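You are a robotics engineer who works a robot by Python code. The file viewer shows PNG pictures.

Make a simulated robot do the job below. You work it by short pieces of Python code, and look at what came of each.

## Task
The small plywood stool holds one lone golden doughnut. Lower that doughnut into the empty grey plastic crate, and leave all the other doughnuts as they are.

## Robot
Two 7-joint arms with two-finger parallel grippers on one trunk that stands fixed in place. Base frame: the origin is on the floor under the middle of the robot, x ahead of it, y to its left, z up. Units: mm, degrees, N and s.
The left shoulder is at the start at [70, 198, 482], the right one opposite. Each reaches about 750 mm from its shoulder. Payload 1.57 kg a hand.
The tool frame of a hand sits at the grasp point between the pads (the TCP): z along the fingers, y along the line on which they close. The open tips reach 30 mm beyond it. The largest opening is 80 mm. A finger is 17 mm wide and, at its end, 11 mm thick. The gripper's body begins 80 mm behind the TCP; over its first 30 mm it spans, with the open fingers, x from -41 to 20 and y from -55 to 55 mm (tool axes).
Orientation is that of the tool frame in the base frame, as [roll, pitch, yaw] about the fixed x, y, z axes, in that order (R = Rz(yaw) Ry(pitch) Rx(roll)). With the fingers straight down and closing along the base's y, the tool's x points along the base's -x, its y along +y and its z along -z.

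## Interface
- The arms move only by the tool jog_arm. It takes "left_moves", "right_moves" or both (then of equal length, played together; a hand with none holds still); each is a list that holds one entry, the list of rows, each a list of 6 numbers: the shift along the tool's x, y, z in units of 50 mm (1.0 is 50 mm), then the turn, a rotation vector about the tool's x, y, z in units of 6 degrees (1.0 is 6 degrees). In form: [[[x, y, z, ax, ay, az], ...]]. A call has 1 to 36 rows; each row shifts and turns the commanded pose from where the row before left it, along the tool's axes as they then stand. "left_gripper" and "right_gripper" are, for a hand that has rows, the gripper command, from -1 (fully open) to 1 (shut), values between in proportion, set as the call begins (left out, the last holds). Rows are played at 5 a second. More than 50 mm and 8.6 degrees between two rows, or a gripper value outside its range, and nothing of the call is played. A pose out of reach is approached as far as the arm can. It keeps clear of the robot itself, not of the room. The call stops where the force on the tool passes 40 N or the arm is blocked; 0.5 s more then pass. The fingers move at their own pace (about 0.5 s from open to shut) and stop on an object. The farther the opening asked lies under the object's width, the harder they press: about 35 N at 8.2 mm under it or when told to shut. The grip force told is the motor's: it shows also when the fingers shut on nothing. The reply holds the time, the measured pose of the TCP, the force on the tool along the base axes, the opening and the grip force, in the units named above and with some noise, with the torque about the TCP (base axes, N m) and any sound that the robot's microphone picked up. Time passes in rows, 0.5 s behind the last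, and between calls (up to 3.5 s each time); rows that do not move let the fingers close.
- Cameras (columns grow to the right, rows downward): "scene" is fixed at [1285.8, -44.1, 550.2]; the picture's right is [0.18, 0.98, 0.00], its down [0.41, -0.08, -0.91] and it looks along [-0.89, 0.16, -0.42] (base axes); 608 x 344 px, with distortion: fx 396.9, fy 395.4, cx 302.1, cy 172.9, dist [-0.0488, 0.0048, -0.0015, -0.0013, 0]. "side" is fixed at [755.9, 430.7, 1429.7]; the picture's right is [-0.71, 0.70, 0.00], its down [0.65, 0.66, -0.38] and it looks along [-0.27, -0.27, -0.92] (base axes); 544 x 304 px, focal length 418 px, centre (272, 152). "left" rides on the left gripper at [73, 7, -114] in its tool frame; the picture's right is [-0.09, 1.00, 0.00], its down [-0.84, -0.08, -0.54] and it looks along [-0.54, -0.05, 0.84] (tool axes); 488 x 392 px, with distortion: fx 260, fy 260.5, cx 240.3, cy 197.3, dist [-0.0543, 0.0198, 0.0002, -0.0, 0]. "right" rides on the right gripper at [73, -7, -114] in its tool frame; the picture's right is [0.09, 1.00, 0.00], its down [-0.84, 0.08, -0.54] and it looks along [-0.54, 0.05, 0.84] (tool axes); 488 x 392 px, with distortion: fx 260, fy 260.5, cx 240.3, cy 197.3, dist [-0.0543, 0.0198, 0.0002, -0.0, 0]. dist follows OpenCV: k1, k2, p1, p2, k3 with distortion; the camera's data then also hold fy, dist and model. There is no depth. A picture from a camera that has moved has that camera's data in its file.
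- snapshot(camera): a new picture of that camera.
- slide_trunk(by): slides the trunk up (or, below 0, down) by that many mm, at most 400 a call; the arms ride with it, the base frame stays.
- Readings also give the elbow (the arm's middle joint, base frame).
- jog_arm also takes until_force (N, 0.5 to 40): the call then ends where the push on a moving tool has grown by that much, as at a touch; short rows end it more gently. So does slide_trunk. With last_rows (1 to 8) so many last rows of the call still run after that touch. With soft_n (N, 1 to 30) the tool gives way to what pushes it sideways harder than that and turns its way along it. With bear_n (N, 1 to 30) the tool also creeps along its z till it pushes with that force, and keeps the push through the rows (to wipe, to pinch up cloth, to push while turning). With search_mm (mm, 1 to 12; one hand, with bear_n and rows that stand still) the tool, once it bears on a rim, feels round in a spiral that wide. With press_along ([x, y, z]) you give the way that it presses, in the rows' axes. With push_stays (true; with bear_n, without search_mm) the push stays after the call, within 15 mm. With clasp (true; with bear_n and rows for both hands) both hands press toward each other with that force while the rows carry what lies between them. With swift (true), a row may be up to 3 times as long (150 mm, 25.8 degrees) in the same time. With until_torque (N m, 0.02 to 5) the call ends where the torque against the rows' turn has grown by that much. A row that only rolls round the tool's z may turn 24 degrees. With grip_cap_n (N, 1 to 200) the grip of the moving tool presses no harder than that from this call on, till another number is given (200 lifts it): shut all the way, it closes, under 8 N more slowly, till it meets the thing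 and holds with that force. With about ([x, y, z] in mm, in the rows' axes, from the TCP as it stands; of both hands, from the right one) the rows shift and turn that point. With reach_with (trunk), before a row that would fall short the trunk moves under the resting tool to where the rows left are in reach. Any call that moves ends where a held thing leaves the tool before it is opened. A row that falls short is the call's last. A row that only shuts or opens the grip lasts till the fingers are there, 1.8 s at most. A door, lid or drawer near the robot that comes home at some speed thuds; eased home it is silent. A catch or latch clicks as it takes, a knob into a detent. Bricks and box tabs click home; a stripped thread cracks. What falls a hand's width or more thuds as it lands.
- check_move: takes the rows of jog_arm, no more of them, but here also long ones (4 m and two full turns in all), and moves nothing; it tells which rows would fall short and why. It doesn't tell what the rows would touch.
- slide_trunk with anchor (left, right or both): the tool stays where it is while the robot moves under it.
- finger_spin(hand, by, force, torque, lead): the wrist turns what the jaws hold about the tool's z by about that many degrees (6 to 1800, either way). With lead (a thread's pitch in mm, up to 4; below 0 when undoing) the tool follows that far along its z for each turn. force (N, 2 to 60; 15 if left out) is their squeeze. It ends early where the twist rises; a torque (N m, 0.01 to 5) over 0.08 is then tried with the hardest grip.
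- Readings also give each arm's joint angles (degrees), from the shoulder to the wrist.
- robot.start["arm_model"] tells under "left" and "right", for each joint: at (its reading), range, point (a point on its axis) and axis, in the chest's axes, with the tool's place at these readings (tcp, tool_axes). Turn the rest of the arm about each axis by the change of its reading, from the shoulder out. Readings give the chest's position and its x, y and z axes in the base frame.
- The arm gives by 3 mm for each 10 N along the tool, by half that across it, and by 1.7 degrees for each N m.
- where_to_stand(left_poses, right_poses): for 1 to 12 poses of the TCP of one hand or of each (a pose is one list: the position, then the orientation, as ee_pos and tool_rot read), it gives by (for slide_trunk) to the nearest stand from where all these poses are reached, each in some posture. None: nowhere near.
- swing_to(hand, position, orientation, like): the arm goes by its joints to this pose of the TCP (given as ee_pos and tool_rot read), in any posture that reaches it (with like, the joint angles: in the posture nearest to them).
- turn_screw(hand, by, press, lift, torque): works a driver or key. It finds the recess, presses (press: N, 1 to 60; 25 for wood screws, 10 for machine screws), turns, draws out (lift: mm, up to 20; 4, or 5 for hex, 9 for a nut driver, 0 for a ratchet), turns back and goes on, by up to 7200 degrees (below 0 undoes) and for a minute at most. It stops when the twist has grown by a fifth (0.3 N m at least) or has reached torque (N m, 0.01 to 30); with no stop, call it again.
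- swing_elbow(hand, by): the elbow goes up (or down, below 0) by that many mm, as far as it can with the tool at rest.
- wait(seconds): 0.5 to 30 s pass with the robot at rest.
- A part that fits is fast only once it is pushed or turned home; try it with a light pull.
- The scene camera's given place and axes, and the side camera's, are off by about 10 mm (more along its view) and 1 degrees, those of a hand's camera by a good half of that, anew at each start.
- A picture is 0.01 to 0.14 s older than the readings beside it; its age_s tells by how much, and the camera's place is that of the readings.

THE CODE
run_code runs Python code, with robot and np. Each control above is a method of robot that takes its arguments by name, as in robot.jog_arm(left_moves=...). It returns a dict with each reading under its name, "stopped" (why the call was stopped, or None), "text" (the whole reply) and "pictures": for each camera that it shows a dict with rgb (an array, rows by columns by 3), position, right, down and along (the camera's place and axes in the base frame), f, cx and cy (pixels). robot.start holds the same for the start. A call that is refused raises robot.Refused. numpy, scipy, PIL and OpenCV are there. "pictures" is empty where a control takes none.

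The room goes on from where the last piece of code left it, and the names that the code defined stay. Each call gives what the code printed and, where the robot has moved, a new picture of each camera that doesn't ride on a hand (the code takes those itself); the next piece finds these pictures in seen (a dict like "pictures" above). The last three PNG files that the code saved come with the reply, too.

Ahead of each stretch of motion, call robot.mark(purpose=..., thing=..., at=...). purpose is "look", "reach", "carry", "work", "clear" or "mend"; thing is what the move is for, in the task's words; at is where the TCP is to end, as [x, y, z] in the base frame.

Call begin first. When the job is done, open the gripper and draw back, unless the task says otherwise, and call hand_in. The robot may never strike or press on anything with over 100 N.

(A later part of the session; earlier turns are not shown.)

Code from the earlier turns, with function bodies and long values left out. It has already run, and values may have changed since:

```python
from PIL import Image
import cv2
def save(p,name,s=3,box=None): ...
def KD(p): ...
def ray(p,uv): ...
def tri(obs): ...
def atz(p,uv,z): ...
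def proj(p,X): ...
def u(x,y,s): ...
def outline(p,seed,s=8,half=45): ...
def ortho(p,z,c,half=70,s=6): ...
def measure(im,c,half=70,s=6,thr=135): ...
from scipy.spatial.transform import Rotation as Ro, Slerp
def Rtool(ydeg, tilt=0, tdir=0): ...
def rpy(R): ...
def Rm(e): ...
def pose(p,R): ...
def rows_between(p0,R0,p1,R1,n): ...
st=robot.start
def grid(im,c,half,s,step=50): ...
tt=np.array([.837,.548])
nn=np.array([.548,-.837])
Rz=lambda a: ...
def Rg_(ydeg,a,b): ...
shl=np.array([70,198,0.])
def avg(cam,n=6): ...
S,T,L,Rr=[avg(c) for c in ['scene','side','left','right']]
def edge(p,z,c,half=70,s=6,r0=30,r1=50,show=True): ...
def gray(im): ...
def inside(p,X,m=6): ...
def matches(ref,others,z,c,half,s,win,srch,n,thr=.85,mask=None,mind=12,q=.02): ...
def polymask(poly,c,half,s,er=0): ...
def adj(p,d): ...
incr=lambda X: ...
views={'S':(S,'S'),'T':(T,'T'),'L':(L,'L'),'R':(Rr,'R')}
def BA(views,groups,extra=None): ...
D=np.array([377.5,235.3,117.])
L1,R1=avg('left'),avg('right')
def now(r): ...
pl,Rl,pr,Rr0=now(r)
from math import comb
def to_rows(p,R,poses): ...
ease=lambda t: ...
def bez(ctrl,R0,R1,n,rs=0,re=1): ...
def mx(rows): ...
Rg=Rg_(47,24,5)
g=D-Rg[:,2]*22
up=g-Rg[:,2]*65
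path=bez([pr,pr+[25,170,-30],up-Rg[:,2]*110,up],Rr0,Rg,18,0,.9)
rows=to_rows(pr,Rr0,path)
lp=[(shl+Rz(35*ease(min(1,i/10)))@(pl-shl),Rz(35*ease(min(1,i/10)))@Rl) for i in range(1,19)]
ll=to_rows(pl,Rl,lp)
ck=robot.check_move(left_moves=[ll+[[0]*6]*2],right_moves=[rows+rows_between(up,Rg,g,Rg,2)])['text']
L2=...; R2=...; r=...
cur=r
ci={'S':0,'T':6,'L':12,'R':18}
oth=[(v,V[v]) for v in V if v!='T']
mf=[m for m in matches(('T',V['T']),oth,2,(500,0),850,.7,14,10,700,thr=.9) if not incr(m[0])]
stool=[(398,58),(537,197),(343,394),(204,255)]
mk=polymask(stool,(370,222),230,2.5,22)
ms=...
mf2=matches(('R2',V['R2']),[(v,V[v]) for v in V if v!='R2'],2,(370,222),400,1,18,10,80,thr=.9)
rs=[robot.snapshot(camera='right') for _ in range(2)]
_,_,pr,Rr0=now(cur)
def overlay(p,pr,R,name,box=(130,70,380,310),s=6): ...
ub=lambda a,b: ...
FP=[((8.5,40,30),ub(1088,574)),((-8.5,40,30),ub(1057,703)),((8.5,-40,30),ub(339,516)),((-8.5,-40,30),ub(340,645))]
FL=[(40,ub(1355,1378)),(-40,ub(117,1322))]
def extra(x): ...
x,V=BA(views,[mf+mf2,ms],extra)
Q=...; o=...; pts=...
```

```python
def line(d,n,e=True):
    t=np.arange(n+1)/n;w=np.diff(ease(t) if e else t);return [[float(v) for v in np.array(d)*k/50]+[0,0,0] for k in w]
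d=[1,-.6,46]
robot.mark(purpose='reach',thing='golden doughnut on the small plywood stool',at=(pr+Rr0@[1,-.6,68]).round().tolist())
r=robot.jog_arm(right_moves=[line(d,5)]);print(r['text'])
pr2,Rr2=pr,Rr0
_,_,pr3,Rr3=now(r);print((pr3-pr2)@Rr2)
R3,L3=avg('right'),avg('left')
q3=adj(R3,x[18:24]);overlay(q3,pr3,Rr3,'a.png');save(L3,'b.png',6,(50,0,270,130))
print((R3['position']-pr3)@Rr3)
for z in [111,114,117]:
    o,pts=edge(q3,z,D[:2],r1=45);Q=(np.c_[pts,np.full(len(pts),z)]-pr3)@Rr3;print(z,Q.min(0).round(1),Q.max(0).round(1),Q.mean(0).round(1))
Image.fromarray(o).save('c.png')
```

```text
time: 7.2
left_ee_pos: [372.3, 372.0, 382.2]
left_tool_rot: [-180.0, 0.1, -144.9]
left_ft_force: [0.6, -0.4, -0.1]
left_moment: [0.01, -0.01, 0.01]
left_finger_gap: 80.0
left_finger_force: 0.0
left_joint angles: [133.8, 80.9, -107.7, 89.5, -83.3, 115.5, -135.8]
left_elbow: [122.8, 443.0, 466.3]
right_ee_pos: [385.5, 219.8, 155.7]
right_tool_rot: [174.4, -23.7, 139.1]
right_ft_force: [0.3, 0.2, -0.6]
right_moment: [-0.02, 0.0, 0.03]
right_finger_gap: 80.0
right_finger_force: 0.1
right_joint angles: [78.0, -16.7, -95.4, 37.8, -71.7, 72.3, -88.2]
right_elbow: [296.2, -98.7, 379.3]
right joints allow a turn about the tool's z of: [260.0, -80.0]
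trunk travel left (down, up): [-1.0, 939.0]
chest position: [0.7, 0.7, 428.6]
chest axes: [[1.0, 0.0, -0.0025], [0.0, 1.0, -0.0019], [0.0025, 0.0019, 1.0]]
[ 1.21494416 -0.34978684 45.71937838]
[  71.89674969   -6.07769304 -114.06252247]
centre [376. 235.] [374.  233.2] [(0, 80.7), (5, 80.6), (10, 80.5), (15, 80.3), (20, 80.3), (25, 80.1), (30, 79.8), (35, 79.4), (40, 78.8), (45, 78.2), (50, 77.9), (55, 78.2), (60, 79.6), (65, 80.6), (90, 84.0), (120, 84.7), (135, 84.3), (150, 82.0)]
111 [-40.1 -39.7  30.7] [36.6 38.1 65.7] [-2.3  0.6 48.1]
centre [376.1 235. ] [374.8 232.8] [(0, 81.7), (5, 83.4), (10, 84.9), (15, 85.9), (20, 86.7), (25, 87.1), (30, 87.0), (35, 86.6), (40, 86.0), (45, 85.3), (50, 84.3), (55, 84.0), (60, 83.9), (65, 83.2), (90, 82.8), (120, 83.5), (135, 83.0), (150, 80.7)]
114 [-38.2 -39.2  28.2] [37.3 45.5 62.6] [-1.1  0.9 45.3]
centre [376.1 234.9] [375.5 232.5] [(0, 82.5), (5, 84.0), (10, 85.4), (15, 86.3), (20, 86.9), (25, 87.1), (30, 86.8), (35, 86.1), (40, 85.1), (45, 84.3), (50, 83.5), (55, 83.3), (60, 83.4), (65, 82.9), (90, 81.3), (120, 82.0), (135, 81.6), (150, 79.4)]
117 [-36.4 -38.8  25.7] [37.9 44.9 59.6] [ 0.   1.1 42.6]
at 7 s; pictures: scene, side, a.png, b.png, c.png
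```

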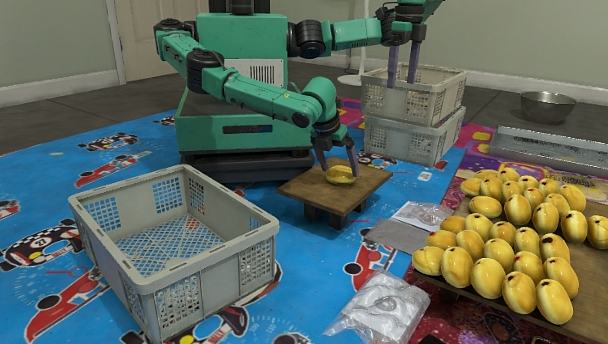

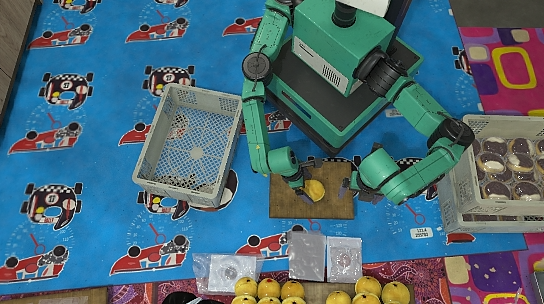

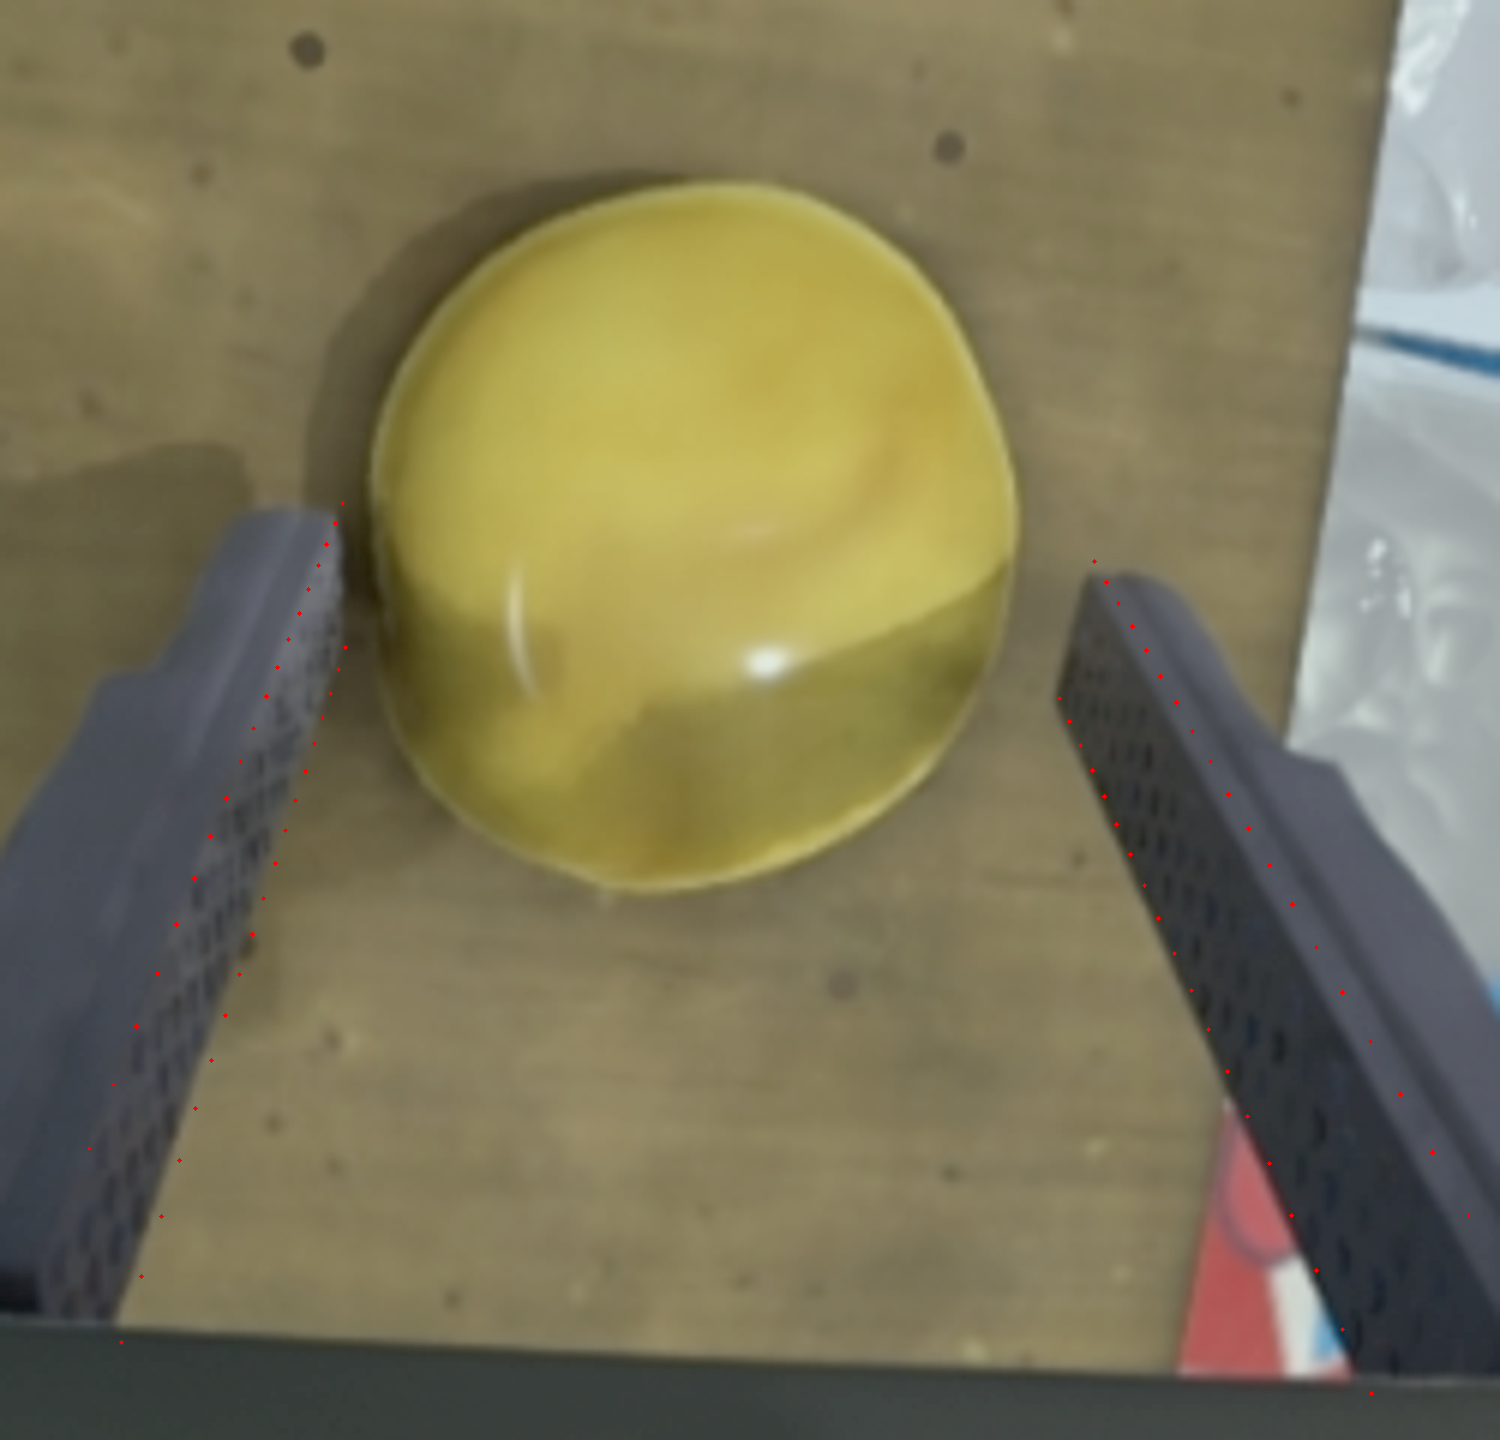

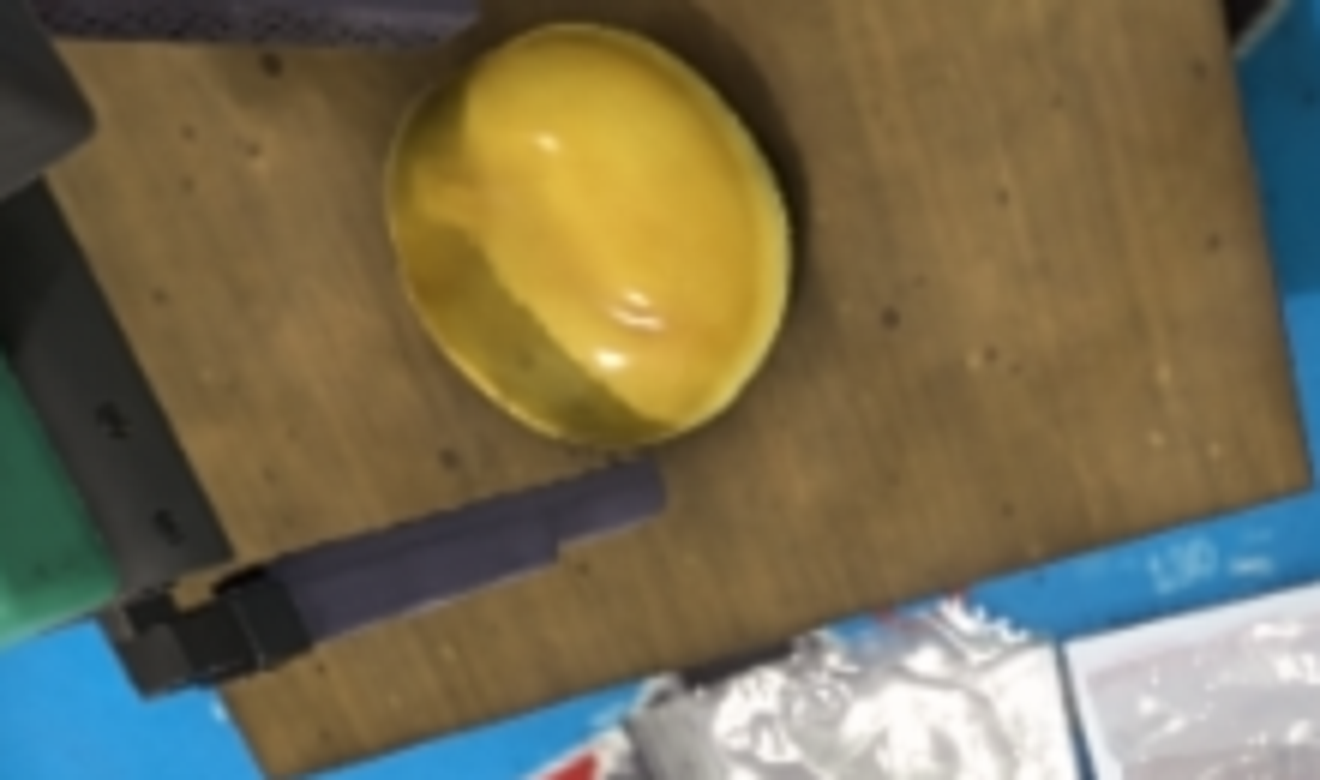

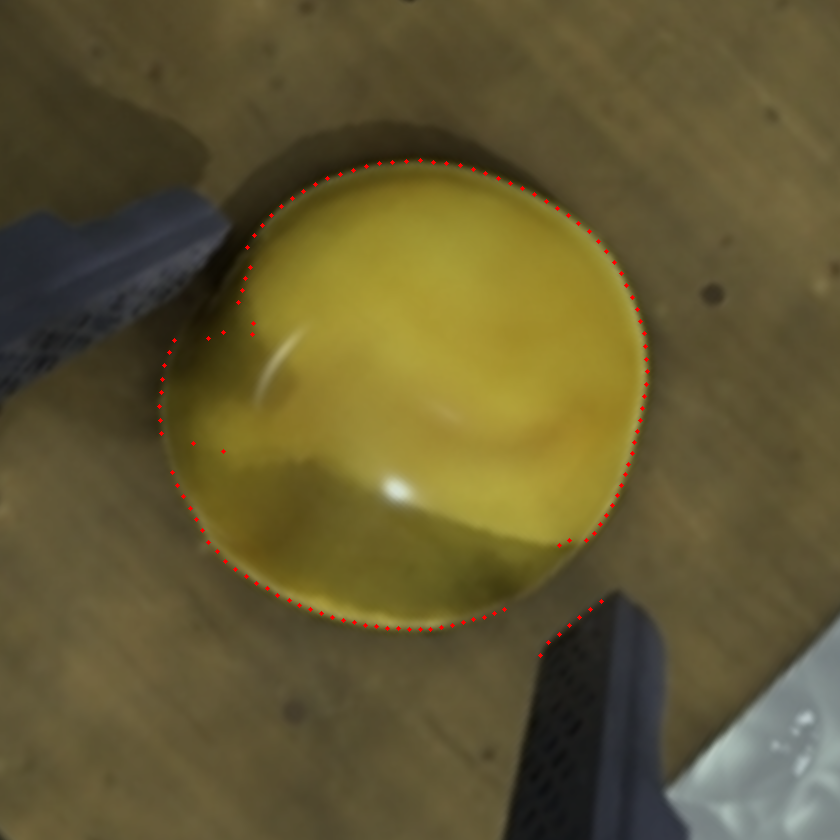

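```python
r=robot.jog_arm(right_moves=[line([-.5,-.2,21],5,False)],until_force=4);print(r['text'])
_,_,pr4,Rr4=now(r);print((pr4-pr3)@Rr3)
R4,L4=avg('right',3),avg('left',3)
overlay(adj(R4,x[18:24]),pr4,Rr4,'a.png');save(L4,'b.png',6,(50,0,270,130));save(avg('scene',3),'c.png',10,(290,120,400,210))
```

```text
time: 8.6
left_ee_pos: [372.3, 372.0, 382.2]
left_tool_rot: [-180.0, 0.1, -144.9]
left_ft_force: [0.0, 0.7, 0.6]
left_moment: [-0.01, -0.01, -0.01]
left_finger_gap: 80.0
left_finger_force: 0.1
left_joint angles: [133.8, 80.9, -107.7, 89.5, -83.3, 115.5, -135.8]
left_elbow: [122.8, 443.0, 466.3]
right_ee_pos: [381.5, 227.3, 135.8]
right_tool_rot: [174.4, -23.7, 139.1]
right_ft_force: [-0.3, 0.0, -0.2]
right_moment: [0.0, 0.01, 0.01]
right_finger_gap: 80.0
right_finger_force: 0.0
right_joint angles: [75.6, -18.9, -96.5, 34.7, -72.2, 70.8, -89.5]
right_elbow: [290.5, -92.0, 367.9]
right joints allow a turn about the tool's z of: [260.0, -80.0]
trunk travel left (down, up): [-1.0, 939.0]
chest position: [0.6, 0.7, 428.6]
chest axes: [[1.0, 0.0, -0.0024], [0.0, 1.0, -0.002], [0.0024, 0.002, 1.0]]
[-0.73392123  0.94606078 21.60616413]
at 9 s; pictures: scene, side, a.png, b.png, c.png
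```

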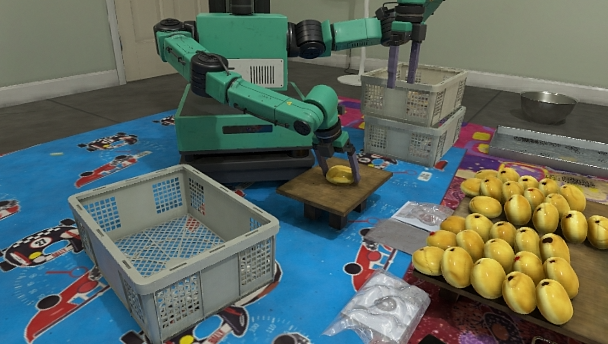

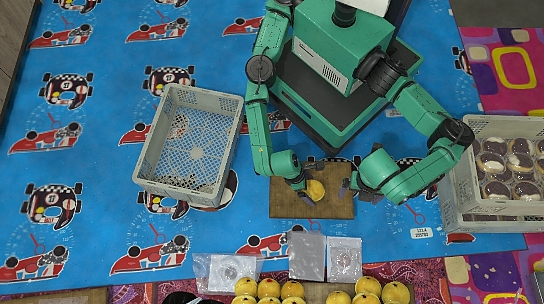

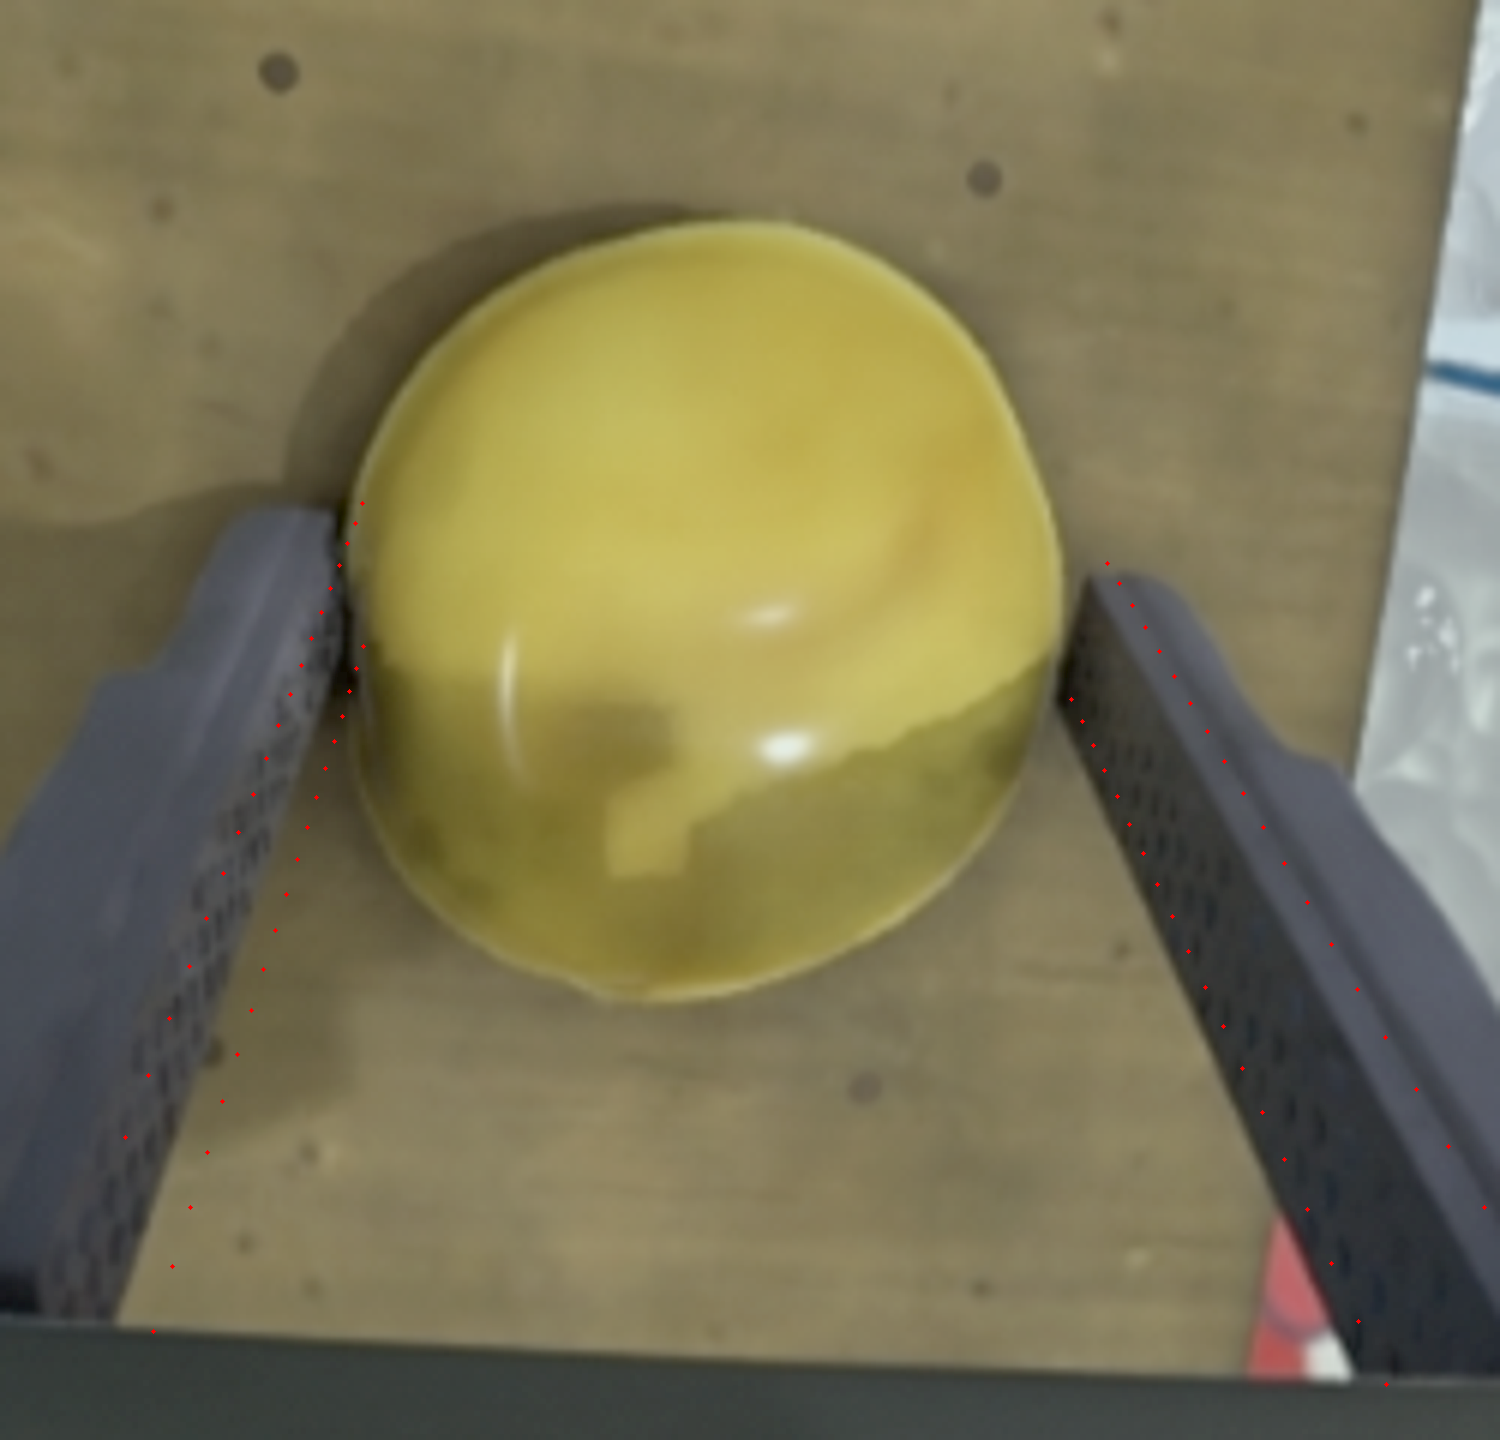

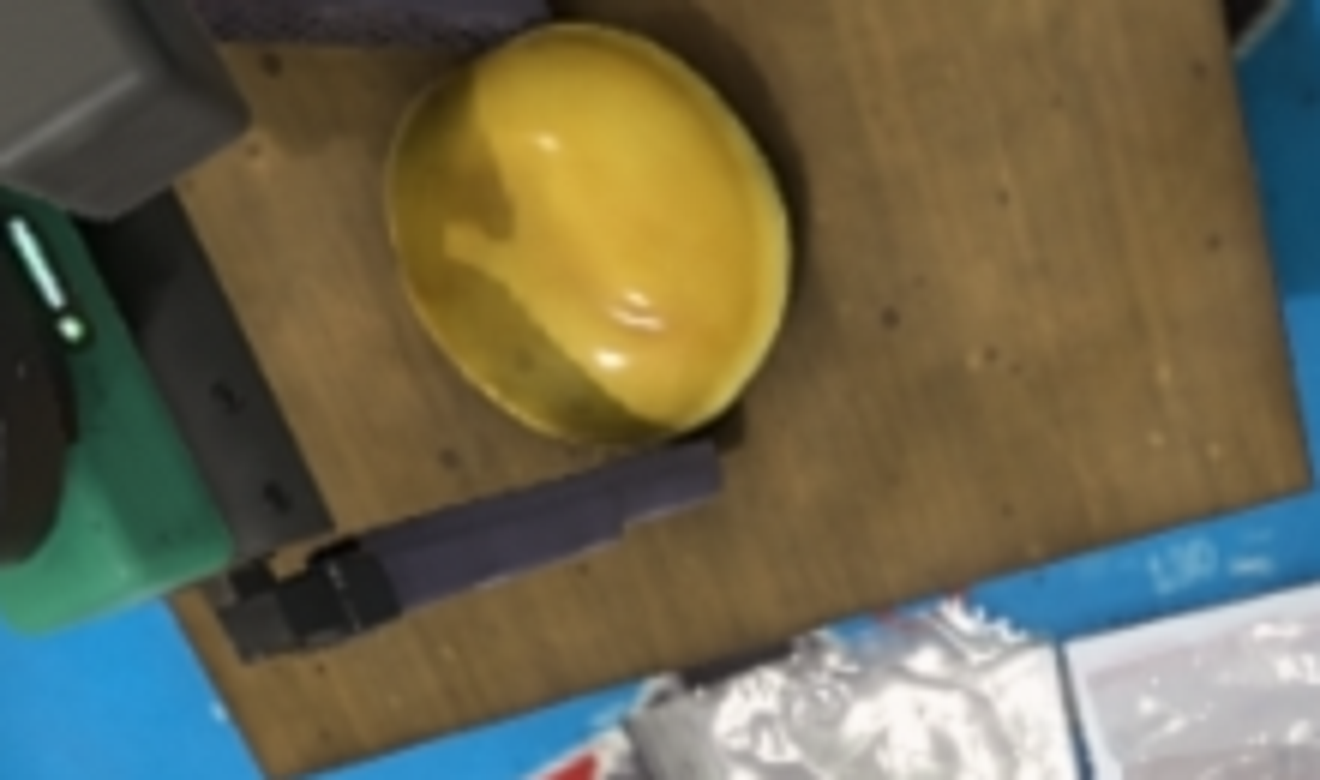

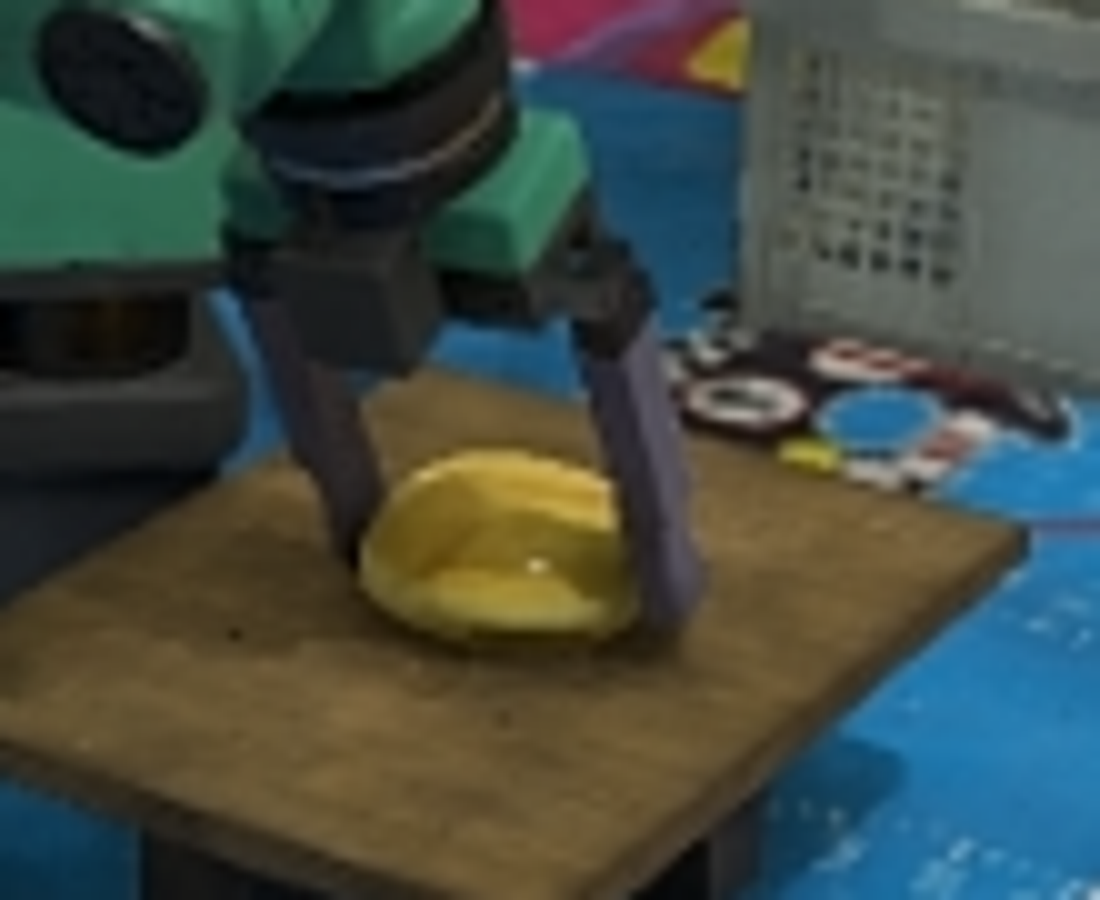

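```python
r=robot.jog_arm(right_moves=[[[0]*6]],right_gripper=1,grip_cap_n=9);print(r['text'])
_,_,pg,Rgm=now(r)
R5=avg('right',2);save(R5,'a.png',2)
print('crate floor',tri([(V['T'],u(589,460,3)),(V['L'],u(190,306,2)),(V['R'],u(459,260,2))]))
# inner rim corners, re-triangulated with the refined cameras
def op(p,i,j): return proj(p,np.array([240+i/1.4,-480+j/1.4,145]))[0]
cs=[tri([(V['S'],op(S,*a)),(V['T'],op(T,*b))]) for a,b in [((108,428),(122,430)),((288,116),(316,132)),((735,388),(724,402)),((540,692),(538,694))]];print(cs)
C=np.mean([c[0][:2] for c in cs],0);print(C)
gx=lambda a,b,n:np.linspace(a,b,n)
box=lambda X,Y,Z:np.stack(np.meshgrid(gx(*X,5),gx(*Y,5),gx(*Z,12)),-1).reshape(-1,3)
G=np.vstack([box((-10,10),(-60,60),(-80,30)),box((-41,20),(-62,62),(-125,-80)),box((-42,42),(-42,42),(-200,-110)),box((55,105),(-35,25),(-145,-98))])
def clr(p,R):
    W=p+G@R.T;W=W[W[:,2]<155];d=W[:,:2]-C
    return round(float(min(125-abs(d@nn).max(),173-abs(d@tt).max()))) if len(W) else None
for yaw in [-45,-60,-75,-90]:
    Rp=Rz(yaw)@Rgm
    for n_,t_ in [(-15,-20),(-10,0)]:
        q=np.r_[C+n_*nn+t_*tt,40];top=q+[0,0,175]
        rows=rows_between(pg,Rgm,pg-Rgm[:,2]*80,Rgm,2)+rows_between(pg-Rgm[:,2]*80,Rgm,top,Rp,5)+rows_between(top,Rp,q,Rp,4)
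        print(yaw,q.round(),clr(q,Rp),np.linalg.norm(q-210*Rp[:,2]-[70,-198,428]).round(),robot.check_move(right_moves=[rows])['text'])
```

```text
time: 13.7
left_ee_pos: [372.3, 372.0, 382.2]
left_tool_rot: [-180.0, 0.1, -144.9]
left_ft_force: [-0.6, -0.7, 0.3]
left_mean force: [0.1, 0.06, 0.13]
left_moment: [-0.04, -0.01, -0.01]
left_finger_gap: 80.0
left_finger_force: 0.1
left_joint angles: [133.8, 80.9, -107.7, 89.5, -83.3, 115.5, -135.8]
left_elbow: [122.8, 443.0, 466.3]
right_ee_pos: [381.7, 227.1, 136.7]
right_tool_rot: [174.5, -23.7, 138.9]
right_ft_force: [0.6, 0.3, 0.3]
right_mean force: [0.12, 0.11, 0.07]
right_moment: [-0.02, 0.03, 0.0]
right_finger_gap: 24.2
right_finger_force: 5.0
right_joint angles: [75.7, -19.0, -96.4, 34.7, -72.2, 70.9, -89.4]
right_elbow: [288.8, -90.7, 370.5]
right joints allow a turn about the tool's z of: [260.0, -80.0]
trunk travel left (down, up): [-1.0, 939.0]
chest position: [0.6, 0.7, 428.6]
chest axes: [[1.0, 0.0, -0.0024], [0.0, 1.0, -0.0019], [0.0024, 0.0019, 1.0]]
crate floor (array([ 546.1, -183.3,   -1.1]), [0.9, 1.3, 0.8])
[(array([ 328.4, -170.3,  142.7]), [1.0, 1.0]), (array([ 469.8, -384.7,  144.6]), [0.9, 0.9]), (array([ 762. , -196.7,  133.7]), [3.4, 3.4]), (array([627.2,  20.5, 143.6]), [0.3, 0.3])]
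[ 546.85 -182.8 ]
-45 [ 522. -181.   40.] 37 485.0 every row is in reach
-45 [ 541. -174.   40.] 32 501.0 every row is in reach
-60 [ 522. -181.   40.] 41 464.0 every row is in reach
-60 [ 541. -174.   40.] 36 481.0 every row is in reach
-75 [ 522. -181.   40.] 42 446.0 every row is in reach
-75 [ 541. -174.   40.] 46 462.0 every row is in reach
-90 [ 522. -181.   40.] 46 430.0 every row is in reach
-90 [ 541. -174.   40.] 51 447.0 every row is in reach
at 14 s; pictures: scene, side, a.png
```

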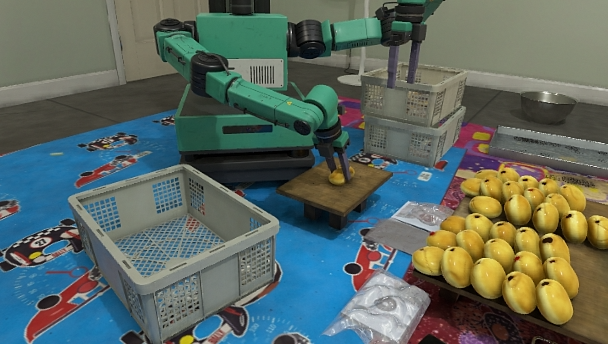

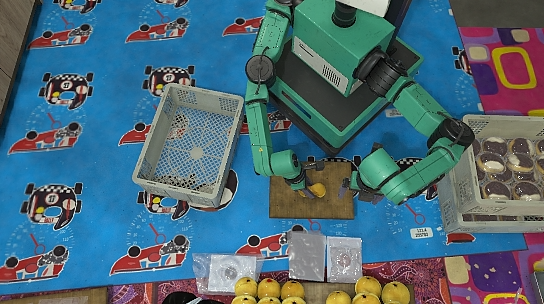

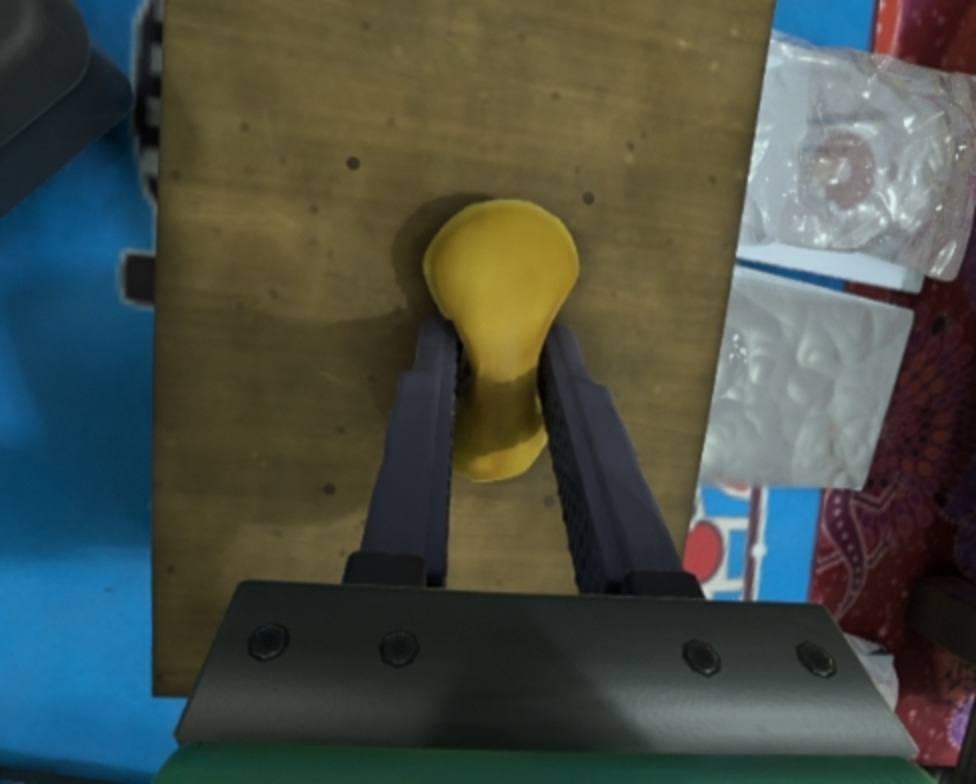

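```python
robot.mark(purpose='mend',thing='golden doughnut',at=pg.round().tolist())
r=robot.jog_arm(right_moves=[[[0]*6]],right_gripper=-0.4);print('\n'.join(l for l in r['text'].split('\n') if not l.startswith('left')))
save(avg('right',2),'a.png',2);save(avg('left',2),'b.png',6,(50,0,270,130));save(avg('scene',2),'c.png',10,(290,120,400,210))
```

```text
time: 14.3
right_ee_pos: [382.7, 226.9, 135.5]
right_tool_rot: [174.7, -23.9, 138.9]
right_ft_force: [0.9, 0.0, 0.3]
right_mean force: [-0.01, 0.1, -0.01]
right_moment: [-0.03, 0.02, 0.01]
right_finger_gap: 56.0
right_finger_force: 0.0
right_joint angles: [75.6, -19.1, -96.5, 34.5, -72.2, 70.9, -89.5]
right_elbow: [289.0, -90.7, 370.0]
right joints allow a turn about the tool's z of: [260.0, -80.0]
trunk travel left (down, up): [-1.0, 939.0]
chest position: [0.6, 0.7, 428.6]
chest axes: [[1.0, 0.0, -0.0024], [0.0, 1.0, -0.002], [0.0024, 0.002, 1.0]]
at 14 s; pictures: scene, side, a.png, b.png, c.png
```

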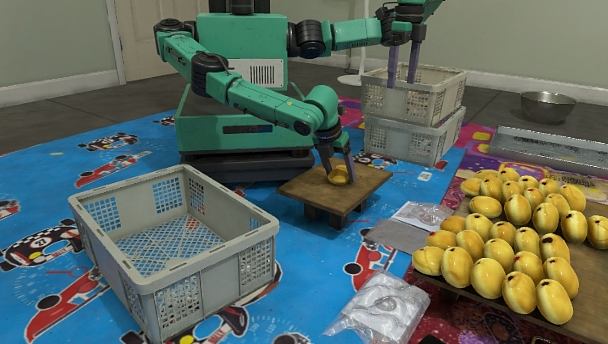

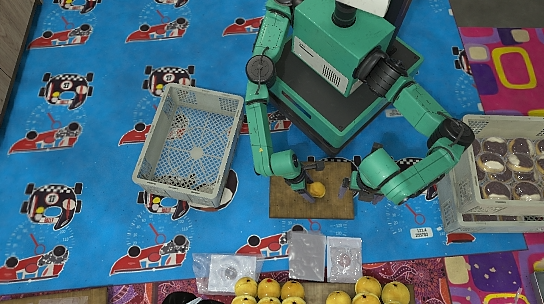

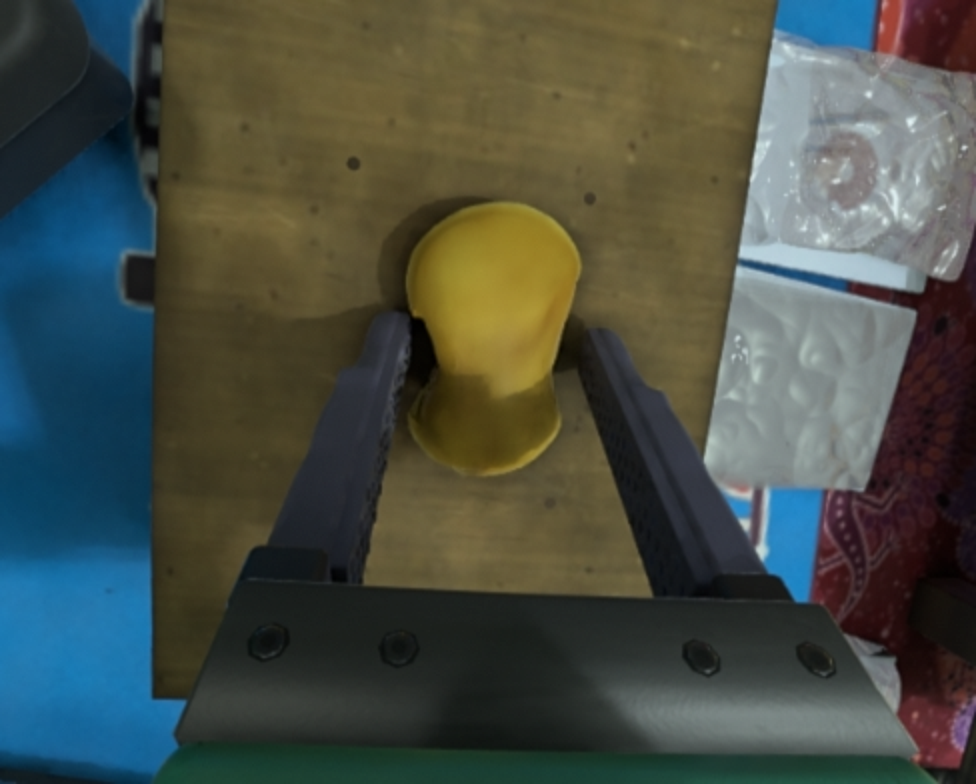

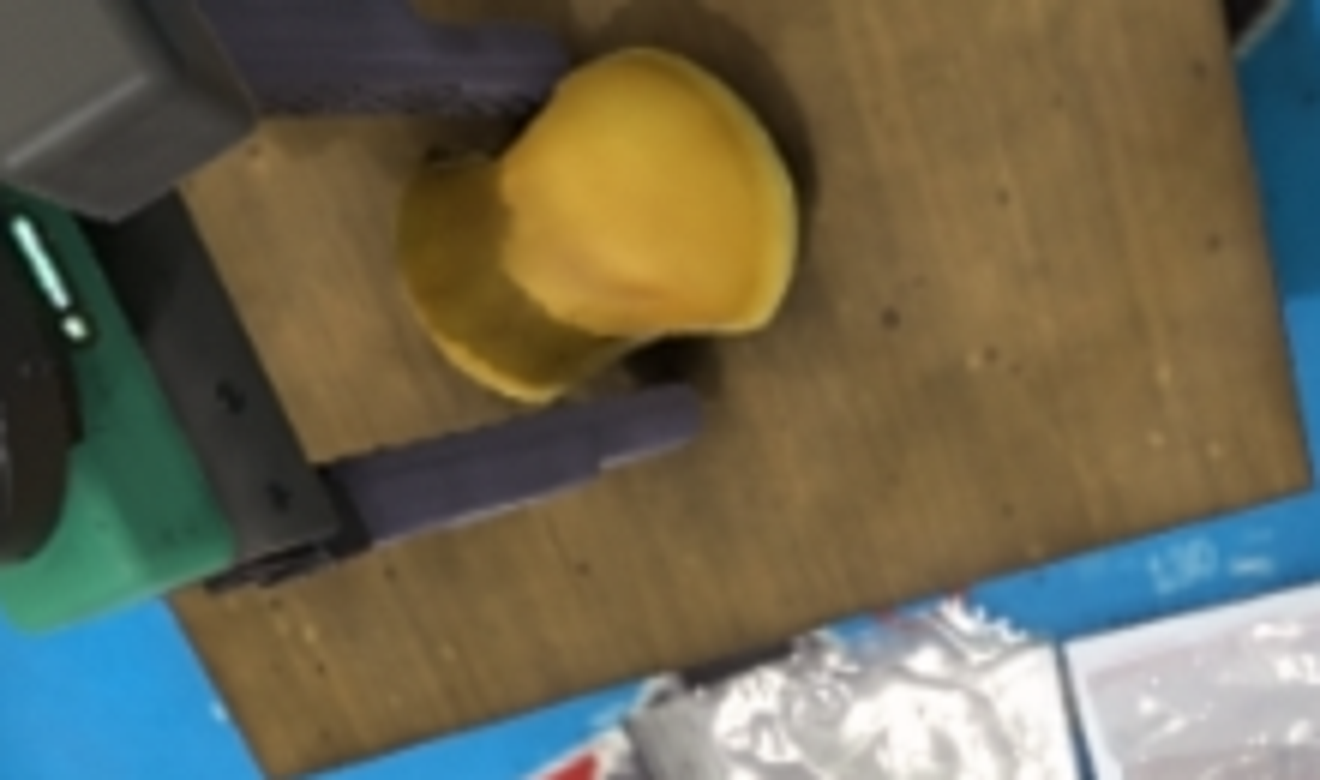

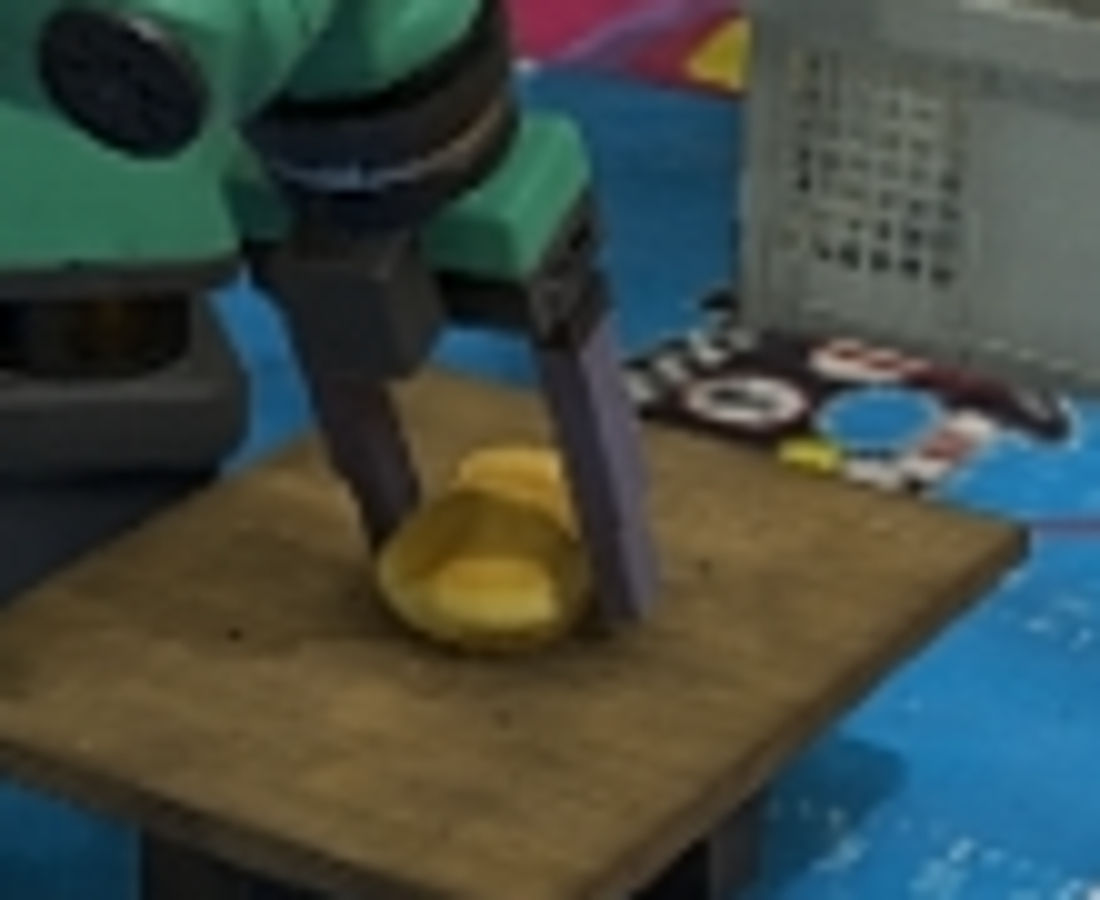

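```python
a0=avg('right',1)
r=robot.wait(seconds=3);print('\n'.join(l for l in r['text'].split('\n') if not l.startswith('left')))
a1=avg('right',1)
Image.fromarray(np.hstack([a0['rgb'][80:260,160:340],a1['rgb'][80:260,160:340]])).resize((1800,900),Image.BICUBIC).save('a.png')
```

```text
time: 17.3
right_ee_pos: [382.7, 227.0, 135.6]
right_tool_rot: [174.6, -23.8, 139.1]
right_ft_force: [-0.6, -0.5, -0.2]
right_mean force: [0.03, -0.07, 0.02]
right_moment: [0.01, -0.02, 0.0]
right_finger_gap: 56.0
right_finger_force: 0.0
right_joint angles: [75.6, -19.1, -96.5, 34.5, -72.2, 70.9, -89.5]
right_elbow: [289.0, -90.7, 370.0]
trunk travel left (down, up): [-1.0, 939.0]
chest position: [0.6, 0.7, 428.6]
chest axes: [[1.0, 0.0, -0.0024], [0.0, 1.0, -0.002], [0.0024, 0.002, 1.0]]
at 17 s; pictures: scene, side, a.png
```

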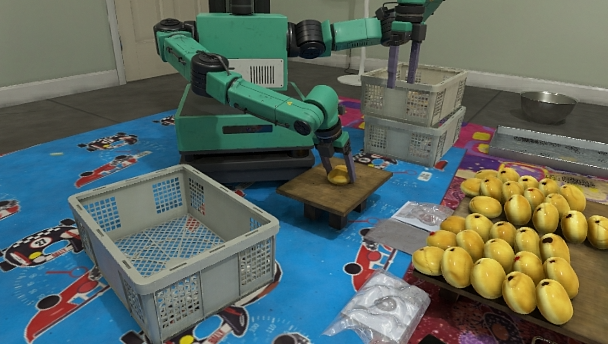

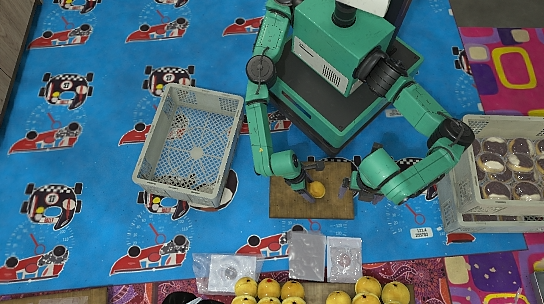

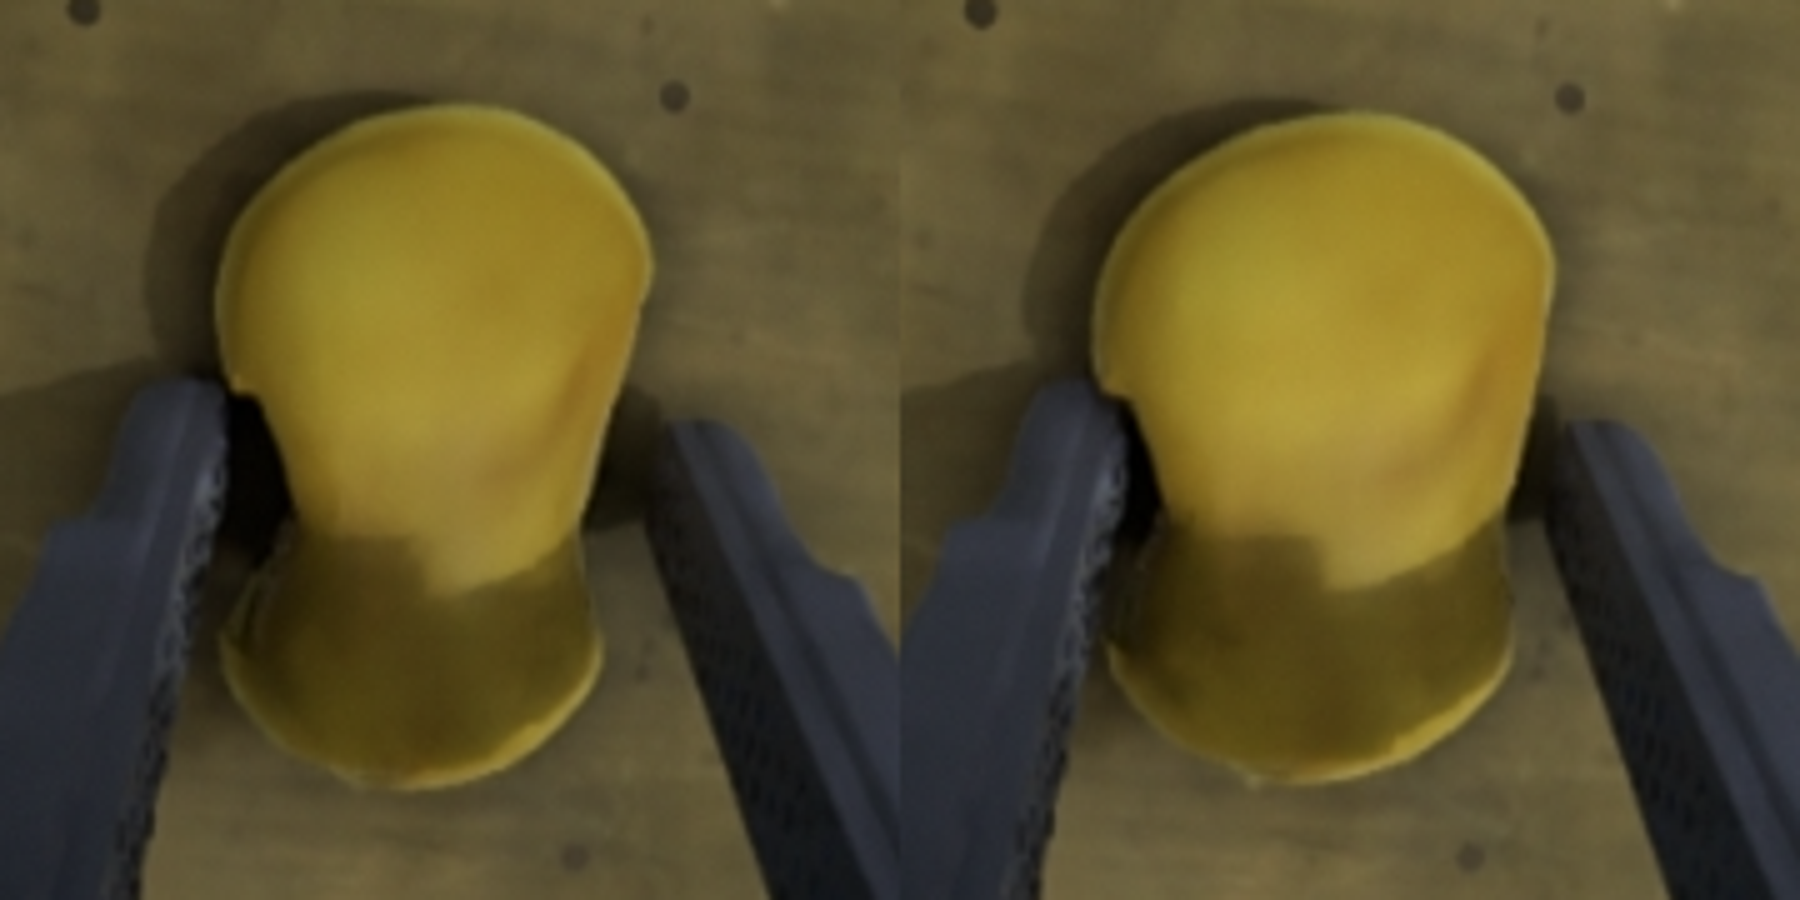

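```python
r=robot.wait(seconds=8);print('\n'.join(l for l in r['text'].split('\n') if not l.startswith('left')))
a2=avg('right',1)
Image.fromarray(np.hstack([a1['rgb'][80:260,160:340],a2['rgb'][80:260,160:340]])).resize((1800,900),Image.BICUBIC).save('a.png')
save(avg('left',2),'b.png',6,(50,0,270,130))
```

```text
time: 25.3
right_ee_pos: [382.7, 227.0, 135.6]
right_tool_rot: [174.6, -23.8, 139.1]
right_ft_force: [0.9, 0.1, -0.3]
right_mean force: [0.04, 0.06, 0.09]
right_moment: [0.0, 0.0, -0.01]
right_finger_gap: 56.0
right_finger_force: 0.1
right_joint angles: [75.6, -19.1, -96.5, 34.5, -72.2, 70.9, -89.5]
right_elbow: [289.0, -90.7, 370.0]
trunk travel left (down, up): [-1.0, 939.0]
chest position: [0.6, 0.7, 428.6]
chest axes: [[1.0, 0.0, -0.0024], [0.0, 1.0, -0.002], [0.0024, 0.002, 1.0]]
at 25 s; pictures: scene, side, a.png, b.png
```

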